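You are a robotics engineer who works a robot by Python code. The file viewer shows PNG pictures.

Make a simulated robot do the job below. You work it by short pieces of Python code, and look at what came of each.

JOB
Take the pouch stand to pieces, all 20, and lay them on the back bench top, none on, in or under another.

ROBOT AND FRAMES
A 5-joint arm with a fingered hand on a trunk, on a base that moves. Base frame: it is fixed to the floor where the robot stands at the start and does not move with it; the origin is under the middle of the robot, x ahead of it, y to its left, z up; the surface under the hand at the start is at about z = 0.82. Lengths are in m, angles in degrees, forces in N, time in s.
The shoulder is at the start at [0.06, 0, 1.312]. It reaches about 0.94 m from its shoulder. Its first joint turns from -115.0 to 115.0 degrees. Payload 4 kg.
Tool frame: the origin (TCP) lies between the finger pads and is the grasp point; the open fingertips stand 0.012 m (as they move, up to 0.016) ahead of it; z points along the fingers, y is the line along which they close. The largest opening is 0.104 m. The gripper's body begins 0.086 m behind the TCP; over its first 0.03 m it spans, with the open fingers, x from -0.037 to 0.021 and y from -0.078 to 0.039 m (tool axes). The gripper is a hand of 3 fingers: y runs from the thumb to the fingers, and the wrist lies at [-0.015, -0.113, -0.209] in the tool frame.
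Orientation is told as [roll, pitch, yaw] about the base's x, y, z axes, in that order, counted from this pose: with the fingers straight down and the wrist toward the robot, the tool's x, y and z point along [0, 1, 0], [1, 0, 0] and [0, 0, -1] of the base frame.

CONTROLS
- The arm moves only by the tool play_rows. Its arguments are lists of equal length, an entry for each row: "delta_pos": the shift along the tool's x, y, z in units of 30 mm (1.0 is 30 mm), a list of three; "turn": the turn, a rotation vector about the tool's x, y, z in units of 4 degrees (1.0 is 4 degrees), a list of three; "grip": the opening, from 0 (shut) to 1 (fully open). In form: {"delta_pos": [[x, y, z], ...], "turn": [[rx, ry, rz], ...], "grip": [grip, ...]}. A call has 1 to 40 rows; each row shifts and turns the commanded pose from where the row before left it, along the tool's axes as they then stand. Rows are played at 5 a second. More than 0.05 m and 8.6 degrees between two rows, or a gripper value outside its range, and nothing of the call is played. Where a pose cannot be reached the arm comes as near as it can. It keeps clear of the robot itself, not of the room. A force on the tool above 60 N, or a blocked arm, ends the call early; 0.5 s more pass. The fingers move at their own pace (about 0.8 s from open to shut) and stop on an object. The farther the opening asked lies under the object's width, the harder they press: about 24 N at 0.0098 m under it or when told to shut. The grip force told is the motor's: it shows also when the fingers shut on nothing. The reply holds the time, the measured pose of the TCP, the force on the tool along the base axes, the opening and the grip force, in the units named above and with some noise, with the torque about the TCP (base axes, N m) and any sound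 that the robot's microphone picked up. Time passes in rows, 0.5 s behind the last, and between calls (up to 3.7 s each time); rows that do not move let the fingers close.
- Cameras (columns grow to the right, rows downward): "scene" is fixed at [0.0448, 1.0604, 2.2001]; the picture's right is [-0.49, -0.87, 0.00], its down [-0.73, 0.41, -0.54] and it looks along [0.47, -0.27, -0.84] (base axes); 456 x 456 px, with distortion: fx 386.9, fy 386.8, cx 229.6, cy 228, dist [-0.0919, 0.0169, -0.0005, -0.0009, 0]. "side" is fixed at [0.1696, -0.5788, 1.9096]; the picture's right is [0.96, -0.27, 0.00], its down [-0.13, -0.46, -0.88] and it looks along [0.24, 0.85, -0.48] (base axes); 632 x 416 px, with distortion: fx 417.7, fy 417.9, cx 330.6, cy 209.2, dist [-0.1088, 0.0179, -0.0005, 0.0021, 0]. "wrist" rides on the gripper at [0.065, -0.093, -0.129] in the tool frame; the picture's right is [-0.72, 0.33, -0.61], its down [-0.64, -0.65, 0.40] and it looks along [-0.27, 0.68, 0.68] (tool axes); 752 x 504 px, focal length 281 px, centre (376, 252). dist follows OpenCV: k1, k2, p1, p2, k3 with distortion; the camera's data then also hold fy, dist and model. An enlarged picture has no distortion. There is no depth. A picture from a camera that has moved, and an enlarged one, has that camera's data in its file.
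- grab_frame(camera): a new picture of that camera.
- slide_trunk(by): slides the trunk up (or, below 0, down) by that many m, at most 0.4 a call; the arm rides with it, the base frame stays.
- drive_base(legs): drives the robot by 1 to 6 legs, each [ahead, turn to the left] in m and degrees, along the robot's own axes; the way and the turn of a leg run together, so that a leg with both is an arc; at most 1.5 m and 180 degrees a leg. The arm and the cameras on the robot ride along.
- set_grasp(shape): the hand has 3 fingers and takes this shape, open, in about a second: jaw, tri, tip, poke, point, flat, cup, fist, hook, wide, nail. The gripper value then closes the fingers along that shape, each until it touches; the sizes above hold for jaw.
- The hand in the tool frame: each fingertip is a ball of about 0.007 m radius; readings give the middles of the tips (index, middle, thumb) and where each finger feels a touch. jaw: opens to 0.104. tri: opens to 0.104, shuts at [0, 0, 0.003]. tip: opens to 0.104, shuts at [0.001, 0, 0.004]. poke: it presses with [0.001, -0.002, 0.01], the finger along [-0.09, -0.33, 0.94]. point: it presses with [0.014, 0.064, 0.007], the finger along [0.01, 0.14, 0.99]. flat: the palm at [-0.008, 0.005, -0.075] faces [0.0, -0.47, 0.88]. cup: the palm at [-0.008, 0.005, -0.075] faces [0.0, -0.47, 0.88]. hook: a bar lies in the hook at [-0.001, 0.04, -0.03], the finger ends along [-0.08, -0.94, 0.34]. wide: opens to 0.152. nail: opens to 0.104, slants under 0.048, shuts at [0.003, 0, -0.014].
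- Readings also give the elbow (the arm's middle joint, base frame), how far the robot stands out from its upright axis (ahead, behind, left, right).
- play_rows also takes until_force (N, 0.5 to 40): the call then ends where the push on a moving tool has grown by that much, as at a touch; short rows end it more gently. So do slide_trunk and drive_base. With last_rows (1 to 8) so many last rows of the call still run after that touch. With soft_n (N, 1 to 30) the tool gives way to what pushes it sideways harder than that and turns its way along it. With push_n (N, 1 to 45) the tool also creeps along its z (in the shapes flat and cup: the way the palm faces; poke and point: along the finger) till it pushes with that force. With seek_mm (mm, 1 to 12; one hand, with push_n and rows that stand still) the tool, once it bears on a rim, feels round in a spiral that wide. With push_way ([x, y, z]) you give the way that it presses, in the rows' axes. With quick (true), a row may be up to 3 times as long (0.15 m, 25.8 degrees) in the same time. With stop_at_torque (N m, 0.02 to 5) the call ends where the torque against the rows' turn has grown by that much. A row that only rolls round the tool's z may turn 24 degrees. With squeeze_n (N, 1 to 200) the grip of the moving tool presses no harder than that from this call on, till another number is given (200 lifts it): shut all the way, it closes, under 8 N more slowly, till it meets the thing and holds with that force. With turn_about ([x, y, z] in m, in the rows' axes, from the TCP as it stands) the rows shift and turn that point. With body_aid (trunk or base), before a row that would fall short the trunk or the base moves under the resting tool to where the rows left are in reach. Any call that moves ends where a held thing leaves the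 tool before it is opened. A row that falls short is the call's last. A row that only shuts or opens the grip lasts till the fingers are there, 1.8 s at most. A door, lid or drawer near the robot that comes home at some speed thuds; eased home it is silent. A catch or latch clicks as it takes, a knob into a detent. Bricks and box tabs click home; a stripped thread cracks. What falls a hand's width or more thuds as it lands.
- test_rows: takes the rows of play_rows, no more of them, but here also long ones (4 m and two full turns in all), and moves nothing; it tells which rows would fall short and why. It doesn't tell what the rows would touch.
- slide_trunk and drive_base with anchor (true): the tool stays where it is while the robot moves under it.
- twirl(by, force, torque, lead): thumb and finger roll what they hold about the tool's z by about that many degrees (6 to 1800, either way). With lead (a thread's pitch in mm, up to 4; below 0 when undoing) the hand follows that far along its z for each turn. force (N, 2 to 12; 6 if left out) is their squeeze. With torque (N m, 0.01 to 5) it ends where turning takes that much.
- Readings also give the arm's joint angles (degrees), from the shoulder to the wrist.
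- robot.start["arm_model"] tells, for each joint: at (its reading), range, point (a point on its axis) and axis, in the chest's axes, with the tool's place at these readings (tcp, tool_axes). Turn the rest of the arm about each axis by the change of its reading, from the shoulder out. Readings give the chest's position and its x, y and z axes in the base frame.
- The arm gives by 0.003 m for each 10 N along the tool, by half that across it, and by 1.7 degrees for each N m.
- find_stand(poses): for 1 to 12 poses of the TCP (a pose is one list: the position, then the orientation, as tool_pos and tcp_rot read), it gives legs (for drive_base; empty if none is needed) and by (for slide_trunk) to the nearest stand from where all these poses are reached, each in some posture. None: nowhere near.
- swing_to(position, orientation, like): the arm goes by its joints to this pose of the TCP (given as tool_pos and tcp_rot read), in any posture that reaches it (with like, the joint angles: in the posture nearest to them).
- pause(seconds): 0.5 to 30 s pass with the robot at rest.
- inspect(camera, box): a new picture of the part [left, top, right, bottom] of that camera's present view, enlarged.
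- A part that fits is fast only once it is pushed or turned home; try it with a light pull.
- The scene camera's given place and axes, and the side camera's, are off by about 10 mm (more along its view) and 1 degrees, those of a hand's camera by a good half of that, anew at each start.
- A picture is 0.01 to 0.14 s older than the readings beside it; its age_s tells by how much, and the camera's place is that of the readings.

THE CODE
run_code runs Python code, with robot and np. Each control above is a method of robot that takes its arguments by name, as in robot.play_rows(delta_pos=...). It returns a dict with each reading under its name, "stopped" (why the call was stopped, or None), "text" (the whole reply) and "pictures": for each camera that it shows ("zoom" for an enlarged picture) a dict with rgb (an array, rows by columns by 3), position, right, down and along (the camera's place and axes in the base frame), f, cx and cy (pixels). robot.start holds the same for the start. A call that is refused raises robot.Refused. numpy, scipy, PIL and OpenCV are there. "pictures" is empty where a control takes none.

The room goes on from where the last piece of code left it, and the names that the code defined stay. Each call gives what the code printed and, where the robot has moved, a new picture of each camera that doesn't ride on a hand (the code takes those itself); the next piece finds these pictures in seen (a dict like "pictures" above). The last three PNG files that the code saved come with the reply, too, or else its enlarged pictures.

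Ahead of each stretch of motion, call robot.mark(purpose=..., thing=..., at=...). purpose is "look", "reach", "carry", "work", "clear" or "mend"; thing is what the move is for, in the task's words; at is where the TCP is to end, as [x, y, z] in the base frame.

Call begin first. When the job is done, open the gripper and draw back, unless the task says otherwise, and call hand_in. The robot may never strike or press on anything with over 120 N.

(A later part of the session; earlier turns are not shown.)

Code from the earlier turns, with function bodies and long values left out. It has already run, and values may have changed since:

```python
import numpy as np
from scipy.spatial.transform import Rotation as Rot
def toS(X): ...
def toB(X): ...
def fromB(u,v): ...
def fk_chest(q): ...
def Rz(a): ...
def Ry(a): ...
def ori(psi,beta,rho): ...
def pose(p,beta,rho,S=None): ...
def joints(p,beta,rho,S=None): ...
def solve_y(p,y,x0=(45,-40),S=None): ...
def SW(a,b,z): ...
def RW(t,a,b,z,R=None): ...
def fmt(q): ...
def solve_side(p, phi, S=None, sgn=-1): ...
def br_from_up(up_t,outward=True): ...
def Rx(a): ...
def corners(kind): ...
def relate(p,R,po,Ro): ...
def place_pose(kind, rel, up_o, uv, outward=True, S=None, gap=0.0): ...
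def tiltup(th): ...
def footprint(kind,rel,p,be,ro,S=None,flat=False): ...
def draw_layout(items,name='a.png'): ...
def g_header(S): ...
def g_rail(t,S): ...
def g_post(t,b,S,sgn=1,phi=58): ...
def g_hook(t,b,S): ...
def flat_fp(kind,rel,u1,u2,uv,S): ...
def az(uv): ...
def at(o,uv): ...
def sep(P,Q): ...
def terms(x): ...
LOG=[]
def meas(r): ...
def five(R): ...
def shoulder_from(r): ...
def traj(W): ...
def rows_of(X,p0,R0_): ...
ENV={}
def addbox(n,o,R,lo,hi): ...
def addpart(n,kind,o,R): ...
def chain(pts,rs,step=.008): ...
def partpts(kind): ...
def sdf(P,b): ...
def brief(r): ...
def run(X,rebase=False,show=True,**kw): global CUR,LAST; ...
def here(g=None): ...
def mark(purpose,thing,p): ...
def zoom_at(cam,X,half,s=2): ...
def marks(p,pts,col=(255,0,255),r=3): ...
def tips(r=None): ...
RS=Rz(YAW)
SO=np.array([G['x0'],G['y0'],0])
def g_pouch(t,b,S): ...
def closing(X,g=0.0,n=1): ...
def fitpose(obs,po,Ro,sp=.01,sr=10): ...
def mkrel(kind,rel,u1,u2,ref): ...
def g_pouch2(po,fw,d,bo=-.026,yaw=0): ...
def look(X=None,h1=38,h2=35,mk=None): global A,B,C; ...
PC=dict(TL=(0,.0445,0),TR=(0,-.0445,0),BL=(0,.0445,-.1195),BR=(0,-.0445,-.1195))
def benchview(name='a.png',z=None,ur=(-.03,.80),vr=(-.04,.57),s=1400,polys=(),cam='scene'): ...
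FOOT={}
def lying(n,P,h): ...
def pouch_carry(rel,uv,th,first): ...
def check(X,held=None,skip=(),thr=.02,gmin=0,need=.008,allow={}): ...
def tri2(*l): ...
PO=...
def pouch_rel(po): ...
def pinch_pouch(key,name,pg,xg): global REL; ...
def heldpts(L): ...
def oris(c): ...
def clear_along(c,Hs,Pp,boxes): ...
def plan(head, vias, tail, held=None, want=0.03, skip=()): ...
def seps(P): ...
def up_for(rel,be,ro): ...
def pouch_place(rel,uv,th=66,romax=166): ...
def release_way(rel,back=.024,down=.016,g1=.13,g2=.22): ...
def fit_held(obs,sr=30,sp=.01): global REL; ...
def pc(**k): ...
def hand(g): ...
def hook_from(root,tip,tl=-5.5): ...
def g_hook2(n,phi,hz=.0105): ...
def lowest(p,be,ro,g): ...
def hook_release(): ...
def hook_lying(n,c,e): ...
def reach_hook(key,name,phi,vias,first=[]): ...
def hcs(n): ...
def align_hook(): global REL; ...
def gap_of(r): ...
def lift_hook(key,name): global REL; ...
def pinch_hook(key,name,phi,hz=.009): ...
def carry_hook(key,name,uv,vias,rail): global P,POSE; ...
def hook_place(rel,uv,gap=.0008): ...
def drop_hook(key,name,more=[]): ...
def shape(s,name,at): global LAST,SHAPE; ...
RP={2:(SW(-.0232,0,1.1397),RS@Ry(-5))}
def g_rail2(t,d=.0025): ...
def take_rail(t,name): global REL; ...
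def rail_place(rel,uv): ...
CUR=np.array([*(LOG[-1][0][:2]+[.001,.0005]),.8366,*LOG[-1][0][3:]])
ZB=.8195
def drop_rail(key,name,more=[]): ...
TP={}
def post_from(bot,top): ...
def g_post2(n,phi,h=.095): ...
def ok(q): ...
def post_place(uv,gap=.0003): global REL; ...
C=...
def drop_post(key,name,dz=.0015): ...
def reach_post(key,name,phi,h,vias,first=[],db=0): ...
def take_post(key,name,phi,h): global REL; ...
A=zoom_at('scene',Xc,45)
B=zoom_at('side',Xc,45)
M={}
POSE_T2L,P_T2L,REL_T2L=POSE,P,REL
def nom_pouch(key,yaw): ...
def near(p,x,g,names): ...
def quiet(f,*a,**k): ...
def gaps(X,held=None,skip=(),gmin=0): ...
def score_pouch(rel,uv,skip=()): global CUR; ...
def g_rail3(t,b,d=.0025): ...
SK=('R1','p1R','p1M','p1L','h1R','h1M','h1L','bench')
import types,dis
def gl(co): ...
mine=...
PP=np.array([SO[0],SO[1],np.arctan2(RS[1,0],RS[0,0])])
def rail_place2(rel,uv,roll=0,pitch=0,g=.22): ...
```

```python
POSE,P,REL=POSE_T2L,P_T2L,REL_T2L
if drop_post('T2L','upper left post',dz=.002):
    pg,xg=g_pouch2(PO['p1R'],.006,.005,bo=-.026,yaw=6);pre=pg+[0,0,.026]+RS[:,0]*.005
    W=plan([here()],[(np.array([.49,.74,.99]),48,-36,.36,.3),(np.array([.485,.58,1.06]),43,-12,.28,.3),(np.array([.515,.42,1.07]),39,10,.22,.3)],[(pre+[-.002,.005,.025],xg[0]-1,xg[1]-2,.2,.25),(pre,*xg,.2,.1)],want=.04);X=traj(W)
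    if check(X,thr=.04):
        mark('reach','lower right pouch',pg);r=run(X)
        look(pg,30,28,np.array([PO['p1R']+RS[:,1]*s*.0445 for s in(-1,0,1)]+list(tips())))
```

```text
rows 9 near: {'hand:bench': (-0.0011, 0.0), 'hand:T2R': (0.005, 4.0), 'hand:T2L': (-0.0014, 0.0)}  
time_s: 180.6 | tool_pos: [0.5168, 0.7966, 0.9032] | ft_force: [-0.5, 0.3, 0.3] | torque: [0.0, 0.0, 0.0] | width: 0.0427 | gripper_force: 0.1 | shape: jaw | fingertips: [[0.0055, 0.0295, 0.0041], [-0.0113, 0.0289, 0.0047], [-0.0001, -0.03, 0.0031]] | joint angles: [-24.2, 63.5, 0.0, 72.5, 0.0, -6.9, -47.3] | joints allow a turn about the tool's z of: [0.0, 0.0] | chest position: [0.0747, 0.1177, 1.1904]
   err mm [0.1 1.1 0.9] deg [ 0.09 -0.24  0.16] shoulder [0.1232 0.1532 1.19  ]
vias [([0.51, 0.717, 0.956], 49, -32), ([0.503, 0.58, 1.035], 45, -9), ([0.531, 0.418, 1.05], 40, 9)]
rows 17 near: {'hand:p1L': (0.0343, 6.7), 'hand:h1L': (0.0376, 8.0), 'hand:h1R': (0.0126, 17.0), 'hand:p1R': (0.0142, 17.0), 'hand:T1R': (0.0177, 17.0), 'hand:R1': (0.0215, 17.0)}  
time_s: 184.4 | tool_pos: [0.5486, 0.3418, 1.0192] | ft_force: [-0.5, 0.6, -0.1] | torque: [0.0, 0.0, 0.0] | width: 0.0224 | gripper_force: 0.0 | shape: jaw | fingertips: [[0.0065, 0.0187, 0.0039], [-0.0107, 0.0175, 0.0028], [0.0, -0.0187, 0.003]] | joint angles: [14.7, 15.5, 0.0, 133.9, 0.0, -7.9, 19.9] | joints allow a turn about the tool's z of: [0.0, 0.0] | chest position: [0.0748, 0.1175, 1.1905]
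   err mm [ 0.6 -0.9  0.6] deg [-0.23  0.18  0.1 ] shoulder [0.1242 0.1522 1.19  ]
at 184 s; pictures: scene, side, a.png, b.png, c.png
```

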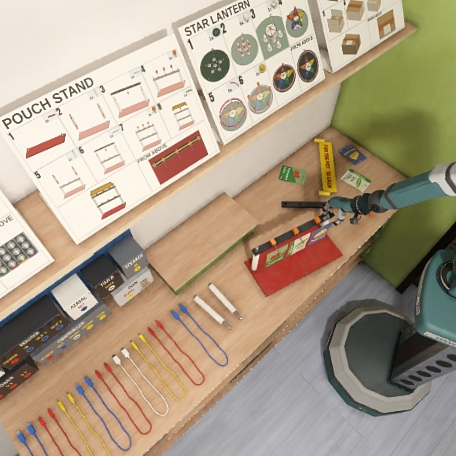

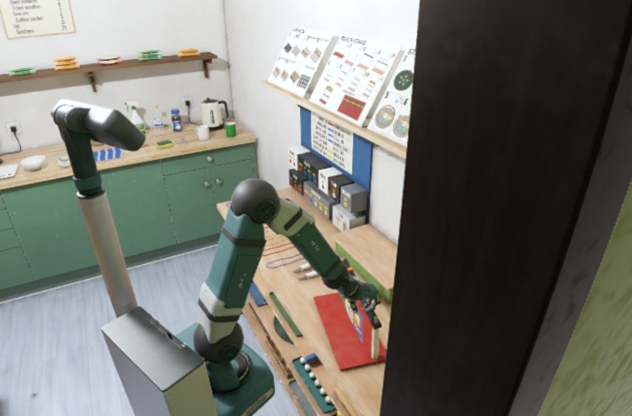

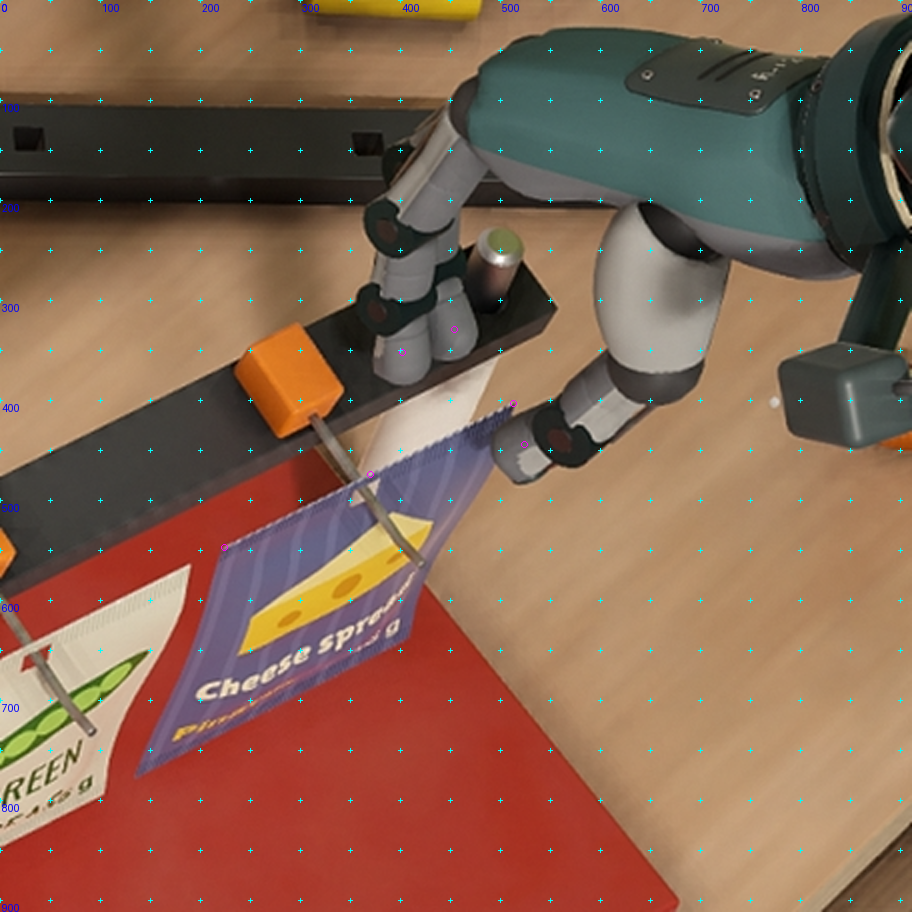

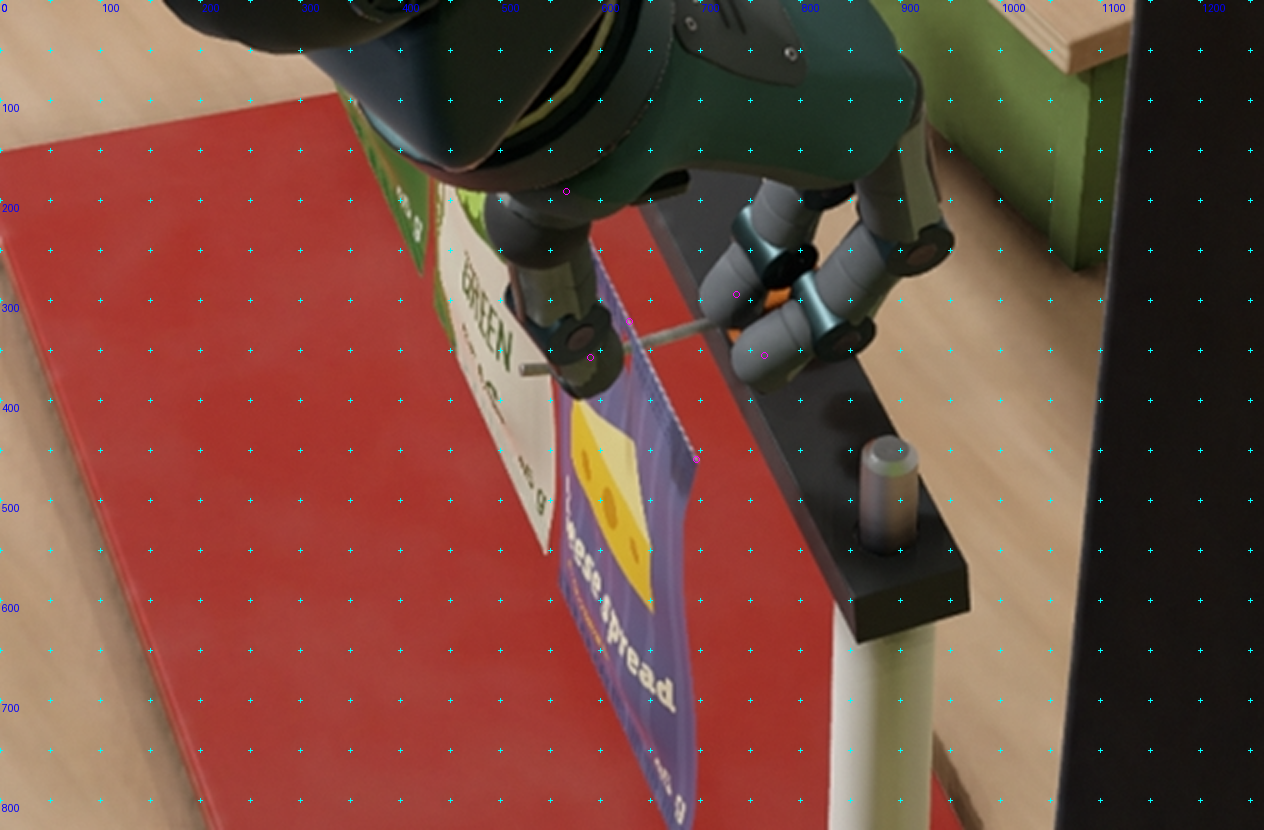

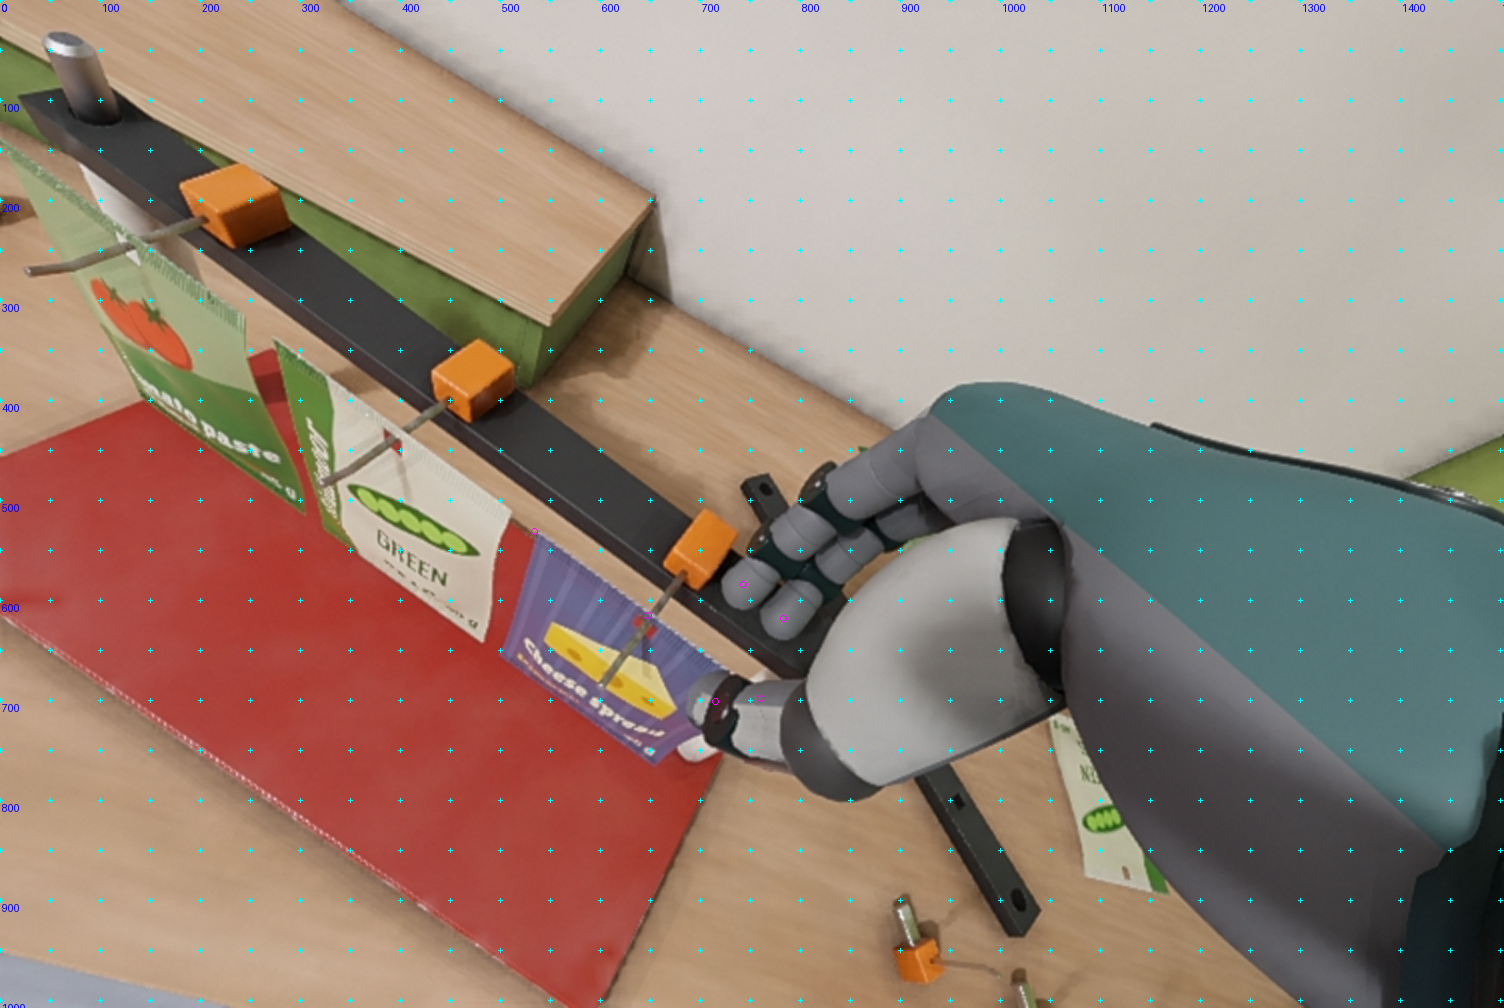

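```python
print(pinch_pouch('p1R','lower right pouch',pg,xg))
look(CUR[:3]-[0,-.02,.04],35,32,heldpts(list(PC.values())))
```

```text
rows 5 near: {'hand:h1R': (0.0036, 4.3), 'hand:R1': (0.0019, 5.0)}  
time_s: 186.7 | tool_pos: [0.5442, 0.3436, 0.9924] | ft_force: [0.2, 0.1, -0.4] | torque: [-0.05, 0.0, -0.01] | width: 0.0 | gripper_force: 16.2 | shape: jaw | fingertips: [[0.0065, 0.0051, 0.0042], [-0.0108, 0.008, 0.004], [0.0, -0.0064, 0.0021]] | touch: [[0.0054, 0.0012, 0.0044], [-0.0105, 0.002, 0.0029], [0.0001, -0.0006, 0.0025]] | joint angles: [14.4, 19.4, 0.0, 134.9, 0.0, -13.1, 20.2] | joints allow a turn about the tool's z of: [0.0, 0.0] | chest position: [0.0747, 0.1175, 1.1904]
   err mm [ 1.2  0.8 -0.2] deg [-0.02 -0.   -0.03] shoulder [0.1235 0.1527 1.1889]
time_s: 188.2 | tool_pos: [0.5092, 0.3433, 0.9942] | ft_force: [-0.6, 0.5, -0.8] | torque: [0.05, -0.01, -0.02] | width: 0.0 | gripper_force: 15.8 | shape: jaw | fingertips: [[0.0065, 0.0051, 0.0042], [-0.012, 0.0062, 0.0031], [0.0, -0.0064, 0.0021]] | touch: [[0.0057, -0.0004, 0.0036], [-0.0102, 0.0018, 0.0035], [-0.0005, -0.0017, 0.0025]] | joint angles: [12.8, 15.9, 0.0, 140.7, 0.0, -15.4, 20.2] | joints allow a turn about the tool's z of: [0.0, 0.0] | chest position: [0.0746, 0.1175, 1.1905]
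   err mm [ 0.2  0.  -0.4] deg [ 0.1  -0.09 -0.13] shoulder [0.1229 0.1529 1.1895]
True
at 188 s; pictures: scene, side, a.png, b.png, c.png
```

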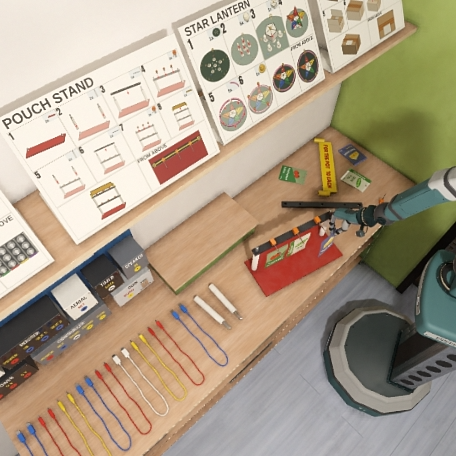

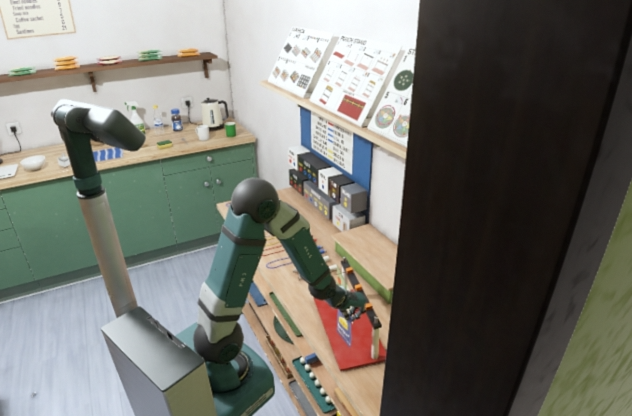

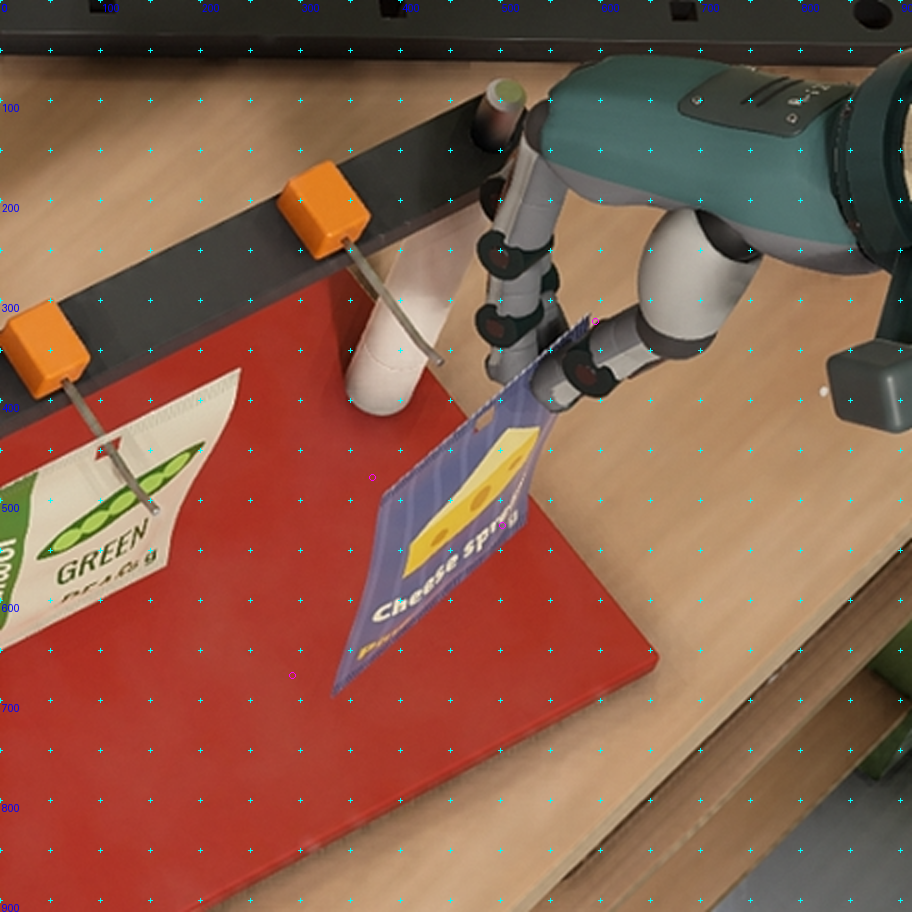

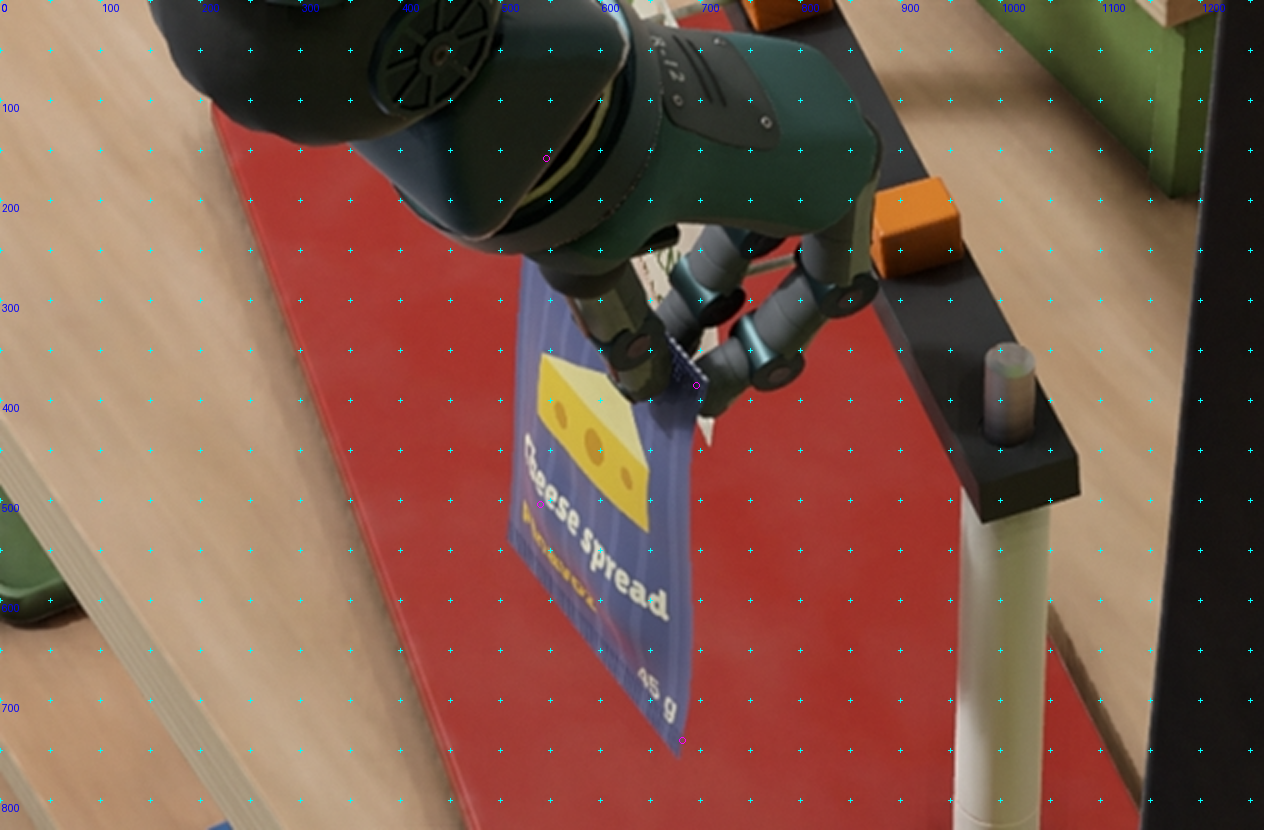

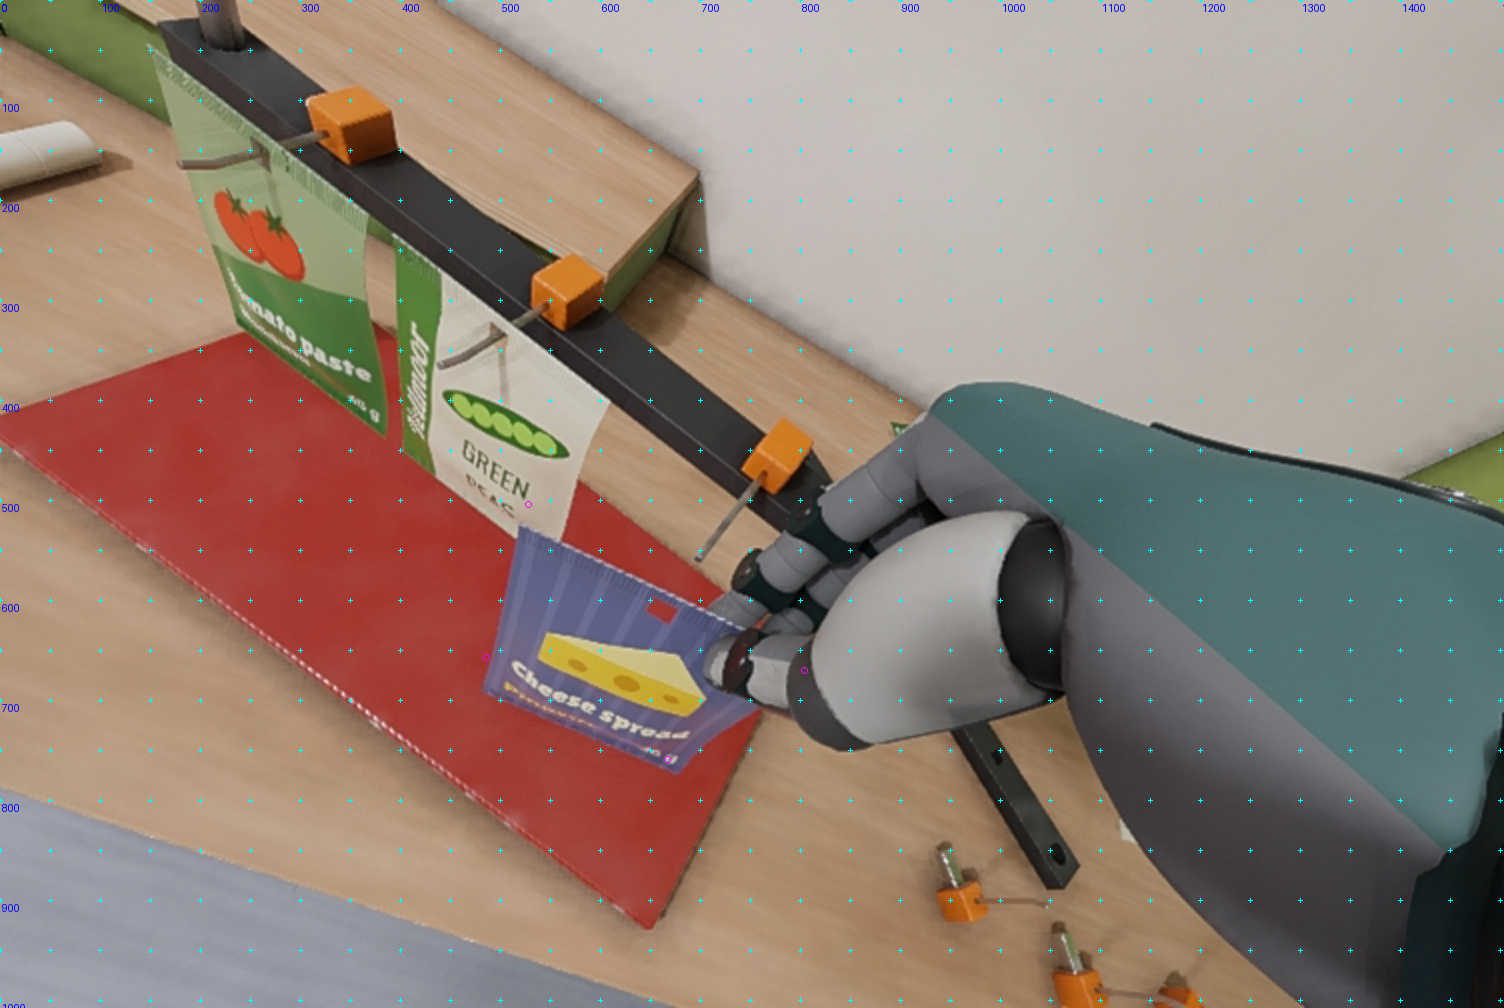

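```python
fit_held(pc(TL=(A,(383,494),C,(519,523)),TR=(A,(589,314),B,(706,381)),BL=(A,(332,698),B,(508,543),C,(485,691)),BR=(A,(526,524),B,(679,759),C,(680,773))))
for uv in[(.085,.155),(.08,.15),(.09,.14)]: score_pouch(REL,uv)
tail,P=pouch_place(REL,(.085,.152))
p0=CUR[:3].copy()
vias=[(p0+[0,-.05,.02],38,32,0,.2),(np.array([.55,.14,1.02]),34,80,0,.3),(np.array([.63,-.04,.98]),30,130,0,.3)]
W=plan([here()],vias,tail,held=('pouch',REL),want=.035);X=traj(W)
okk=check(X,held=('pouch',REL),thr=.04,allow={'part:bench':-.005});print(okk);print(X.round(3))
```

```text
shift mm [-0.8 -0.4 -1.5] turn [-3.3  3.   4.8] res mm [-0.1  0.2 -0.4  0.2  0.1 -0.3  0.3 -0.   0.  -0.9  0.9 -0.2 -1.2  0.1  0.1 -0.8  0.3  0.2 -1.5  0.7]
[ 0.0259 -0.0008  0.0021] [[0.07, 0.96, 0.27], [0.99, -0.09, 0.06], [0.08, 0.26, -0.96]]
(0.085, 0.155) {'part:greenwall': 0.025, 'part:p2M': 0.026} {'p2M': 0.023} v 0.077 0.214
(0.08, 0.15) {'part:greenwall': 0.019} {'p2M': 0.029} v 0.072 0.209
(0.09, 0.14) {'part:greenwall': 0.029, 'part:p2M': 0.022} {'p2M': 0.022} v 0.062 0.199
place [ 0.6546 -0.1285  0.8742] 26 166 up [-0.9   0.05  0.43] [[0.029, 0.191], [0.056, 0.074], [0.143, 0.094], [0.116, 0.211]] {'H': 0.164, 'p2R': 0.067, 'p2M': 0.024, 'p2L': 0.285, 'h2R': 0.069, 'h2M': 0.158, 'h2L': 0.228, 'base': 0.393, 'R2': 0.154, 'cable': 1.037, 'riser': 0.637, 'T2R': 0.948, 'T2L': 0.907}
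vias [([0.489, 0.3, 1.015], 32, 31), ([0.535, 0.126, 1.033], 22, 72), ([0.63, -0.059, 0.97], 22, 131)]
rows 31 near: {'hand:h1R': (0.0092, 0.0), 'part:h1R': (0.0166, 0.0), 'hand:T1R': (0.023, 0.7), 'hand:R1': (0.0271, 0.0), 'part:R1': (0.0332, 8.0), 'part:T1R': (0.0394, 8.3), 'part:h2L': (0.034, 15.7), 'part:greenwall': (0.0239, 31.0), 'part:bench': (-0.003, 31.0), 'part:p2M': (0.0247, 31.0), 'hand:bench': (0.0171, 31.0), 'hand:h2R': (0.038, 31.0)}  
True
[[  0.509   0.343   0.995  38.743  20.108   0.   ]
 [  0.504   0.335   0.999  37.209  22.217   0.   ]
 [  0.494   0.32    1.008  34.278  26.35    0.   ]
 [  0.489   0.302   1.015  31.746  30.928   0.   ]
 [  0.489   0.284   1.018  30.062  35.383   0.   ]
 [  0.492   0.265   1.021  28.467  39.701   0.   ]
 [  0.496   0.246   1.024  26.982  43.932   0.   ]
 [  0.501   0.227   1.027  25.635  48.128   0.   ]
 [  0.506   0.208   1.029  24.453  52.337   0.   ]
 [  0.513   0.188   1.03   23.465  56.61    0.   ]
 [  0.52    0.169   1.032  22.7    60.998   0.   ]
 [  0.526   0.15    1.032  22.184  65.55    0.   ]
 [  0.533   0.131   1.033  21.948  70.317   0.   ]
 [  0.54    0.113   1.032  21.938  75.331   0.   ]
 [  0.548   0.094   1.03   21.952  80.555   0.   ]
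 [  0.557   0.076   1.026  21.975  85.967   0.   ]
 [  0.567   0.057   1.021  22.006  91.546   0.   ]
 [  0.577   0.039   1.014  22.044  97.271   0.   ]
 [  0.587   0.021   1.007  22.088 103.121   0.   ]
 [  0.597   0.003   1.     22.135 109.076   0.   ]
 [  0.607  -0.014   0.992  22.185 115.114   0.   ]
 [  0.616  -0.032   0.983  22.236 121.215   0.   ]
 [  0.625  -0.048   0.975  22.287 127.357   0.   ]
 [  0.632  -0.065   0.968  22.336 133.635   0.   ]
 [  0.64   -0.084   0.96   22.377 140.889   0.   ]
 [  0.648  -0.103   0.953  22.421 148.319   0.   ]
 [  0.654  -0.119   0.943  22.485 155.308   0.   ]
 [  0.657  -0.128   0.932  22.581 160.215   0.   ]
 [  0.658  -0.128   0.919  22.92  162.789   0.   ]
 [  0.657  -0.128   0.902  23.868 164.803   0.   ]
 [  0.656  -0.128   0.884  25.003 165.85    0.   ]
 [  0.655  -0.128   0.874  25.613 166.      0.   ]]
at 188 s; pictures: none, as the robot has not moved
```

```python
mark('carry','lower right pouch',X[-1,:3]);r=run(X)
look(None,35,32,heldpts(list(PC.values())))
X=traj(release_way(REL));print(check(X,thr=.04,allow={'hand:bench':.003}))
```

```text
time_s: 195.0 | tool_pos: [0.6546, -0.1291, 0.8742] | ft_force: [0.3, -0.4, -0.1] | torque: [0.02, -0.02, -0.02] | width: 0.0 | gripper_force: 16.4 | shape: jaw | fingertips: [[0.0065, 0.0051, 0.0042], [-0.012, 0.0062, 0.0031], [0.0008, -0.0075, 0.0037]] | touch: [[0.0067, 0.0005, 0.0045], [-0.011, 0.0005, 0.0032], [0.0013, -0.0023, 0.0034]] | joint angles: [62.9, 50.2, 0.0, 105.5, 0.0, -1.5, 166.0] | joints allow a turn about the tool's z of: [0.0, 0.0] | chest position: [0.0748, 0.1174, 1.1905]
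   err mm [-0.  -0.6 -0. ] deg [-0.06 -0.14 -0.01] shoulder [0.1233 0.1528 1.1889]
rows 8 near: {'hand:h2R': (0.038, 0.0), 'hand:bench': (0.0088, 4.0)}  
True
at 195 s; pictures: scene, side, a.png, b.png, c.png
```

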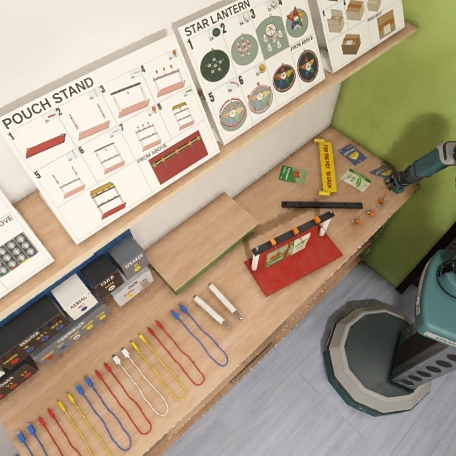

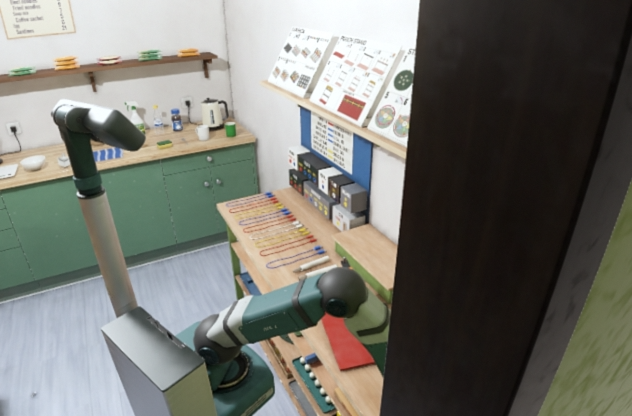

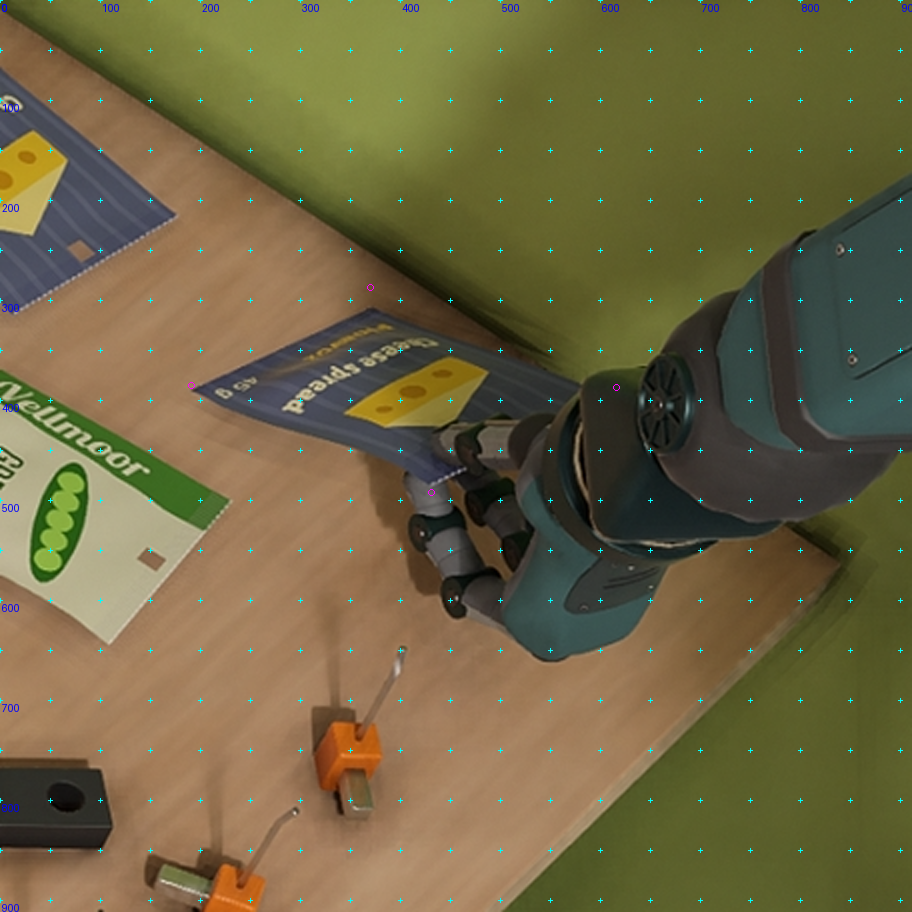

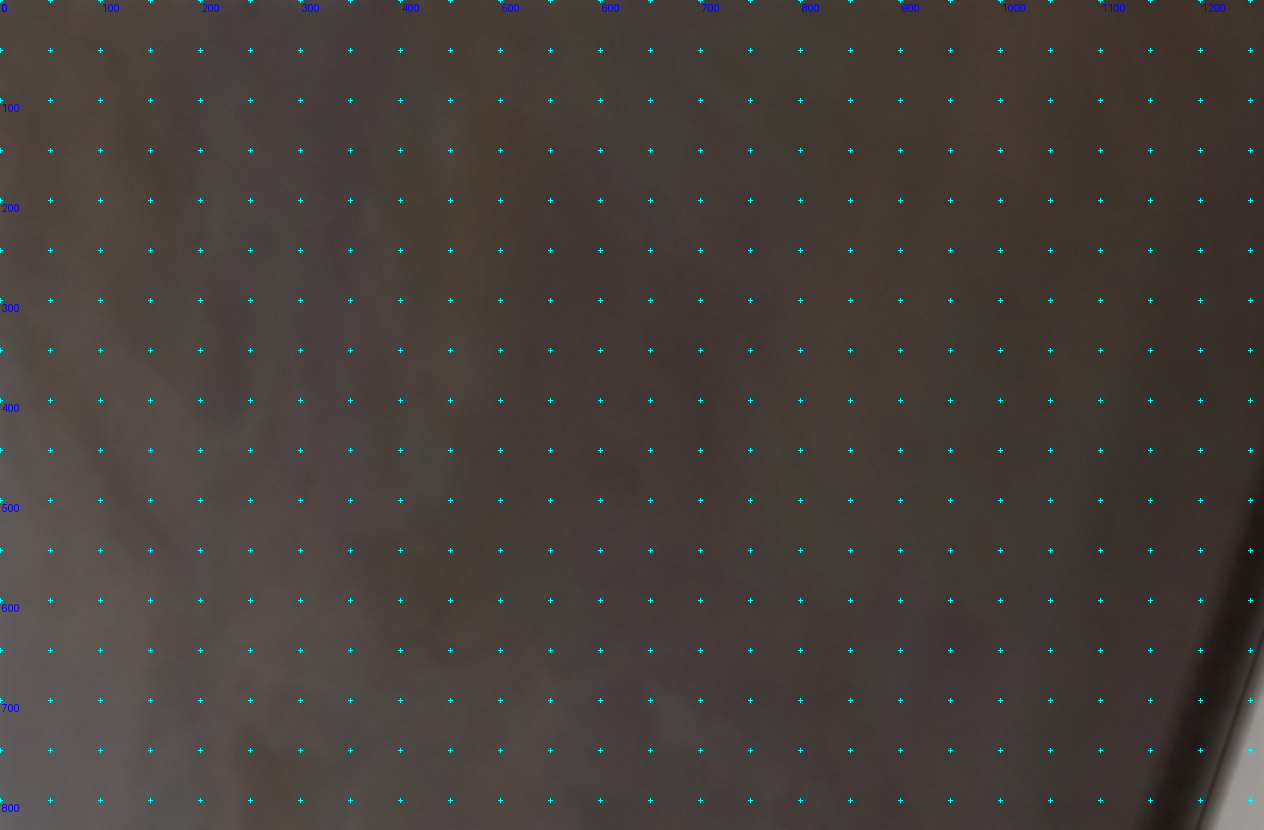

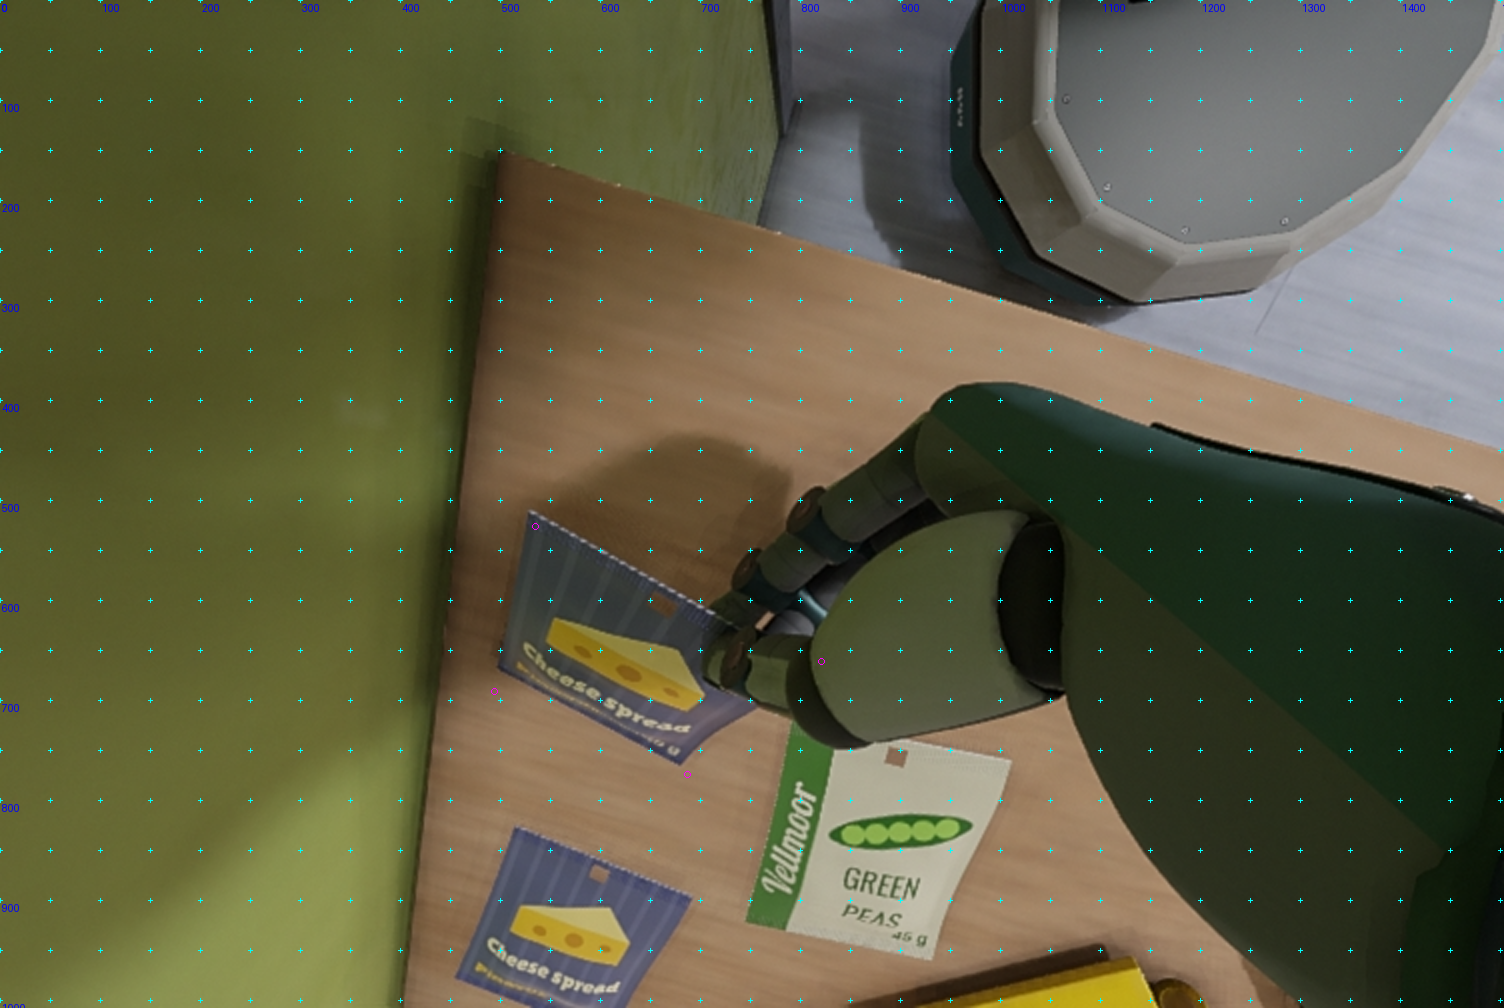

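```python
X=traj(release_way(REL,.024,.019))
if check(X,thr=.04,allow={'hand:bench':.003}):
    mark('clear','lower right pouch',X[-1,:3]);r=run(X);lying('p1R',P,.014);P_p1R=P
    pg,xg=g_pouch2(PO['p1M'],.0063,.0048,bo=-.026,yaw=8);pre=pg+[0,0,.026]+RS[:,0]*.005
    W=plan([here()],[(np.array([.60,-.06,.97]),20,105,.2,.3),(np.array([.555,.14,1.05]),30,68,.2,.3),(np.array([.545,.34,1.07]),38,38,.2,.3)],[(pre+[-.002,-.008,.022],xg[0]-1,xg[1]+1,.2,.25),(pre,*xg,.2,.1)],want=.04);X=traj(W)
    if check(X,thr=.04):
        mark('reach','lower middle pouch',pg);r=run(X)
        look(pg,30,28,np.array([PO['p1M']+RS[:,1]*s*.0445 for s in(-1,0,1)]+list(tips())))
        px=benchview('c.png',polys=list(FOOT.values()))
```

```text
rows 8 near: {'hand:h2R': (0.038, 0.0), 'hand:bench': (0.0059, 4.0)}  
time_s: 197.1 | tool_pos: [0.6122, -0.1273, 0.904] | ft_force: [-0.5, 0.1, 0.3] | torque: [0.01, -0.02, 0.01] | width: 0.0208 | gripper_force: 0.0 | shape: jaw | fingertips: [[0.0066, 0.0178, 0.0037], [-0.0115, 0.0179, 0.0037], [0.001, -0.0183, 0.003]] | joint angles: [67.5, 43.2, 0.0, 106.5, 0.0, 15.4, 126.0] | joints allow a turn about the tool's z of: [0.0, 0.0] | chest position: [0.0749, 0.1172, 1.1904]
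   err mm [ 1.6  0.9 -0.2] deg [-0.05 -0.17 -0.03] shoulder [0.1239 0.1542 1.1886]
vias [([0.593, -0.051, 0.95], 19, 109), ([0.556, 0.194, 1.027], 29, 71), ([0.54, 0.327, 1.06], 35, 51)]
rows 24 near: {'hand:h2R': (0.0373, 3.3), 'hand:T1R': (0.0388, 17.3), 'hand:h1R': (0.0396, 20.3), 'hand:p1M': (0.0135, 24.0), 'hand:h1M': (0.0137, 24.0), 'hand:R1': (0.0206, 24.0)}  
time_s: 202.4 | tool_pos: [0.5479, 0.4421, 1.0201] | ft_force: [0.5, 0.7, 0.0] | torque: [0.0, -0.03, 0.02] | width: 0.0212 | gripper_force: 0.0 | shape: jaw | fingertips: [[0.0066, 0.0178, 0.0037], [-0.0115, 0.0179, 0.0037], [0.001, -0.0183, 0.003]] | joint angles: [4.8, 20.9, 0.0, 127.2, 0.0, -9.4, 30.3] | joints allow a turn about the tool's z of: [0.0, 0.0] | chest position: [0.0747, 0.1175, 1.1905]
   err mm [-1.2 -0.5  1.3] deg [-0.09 -0.31  0.16] shoulder [0.1224 0.1532 1.1895]
at 202 s; pictures: scene, side, a.png, b.png, c.png
```

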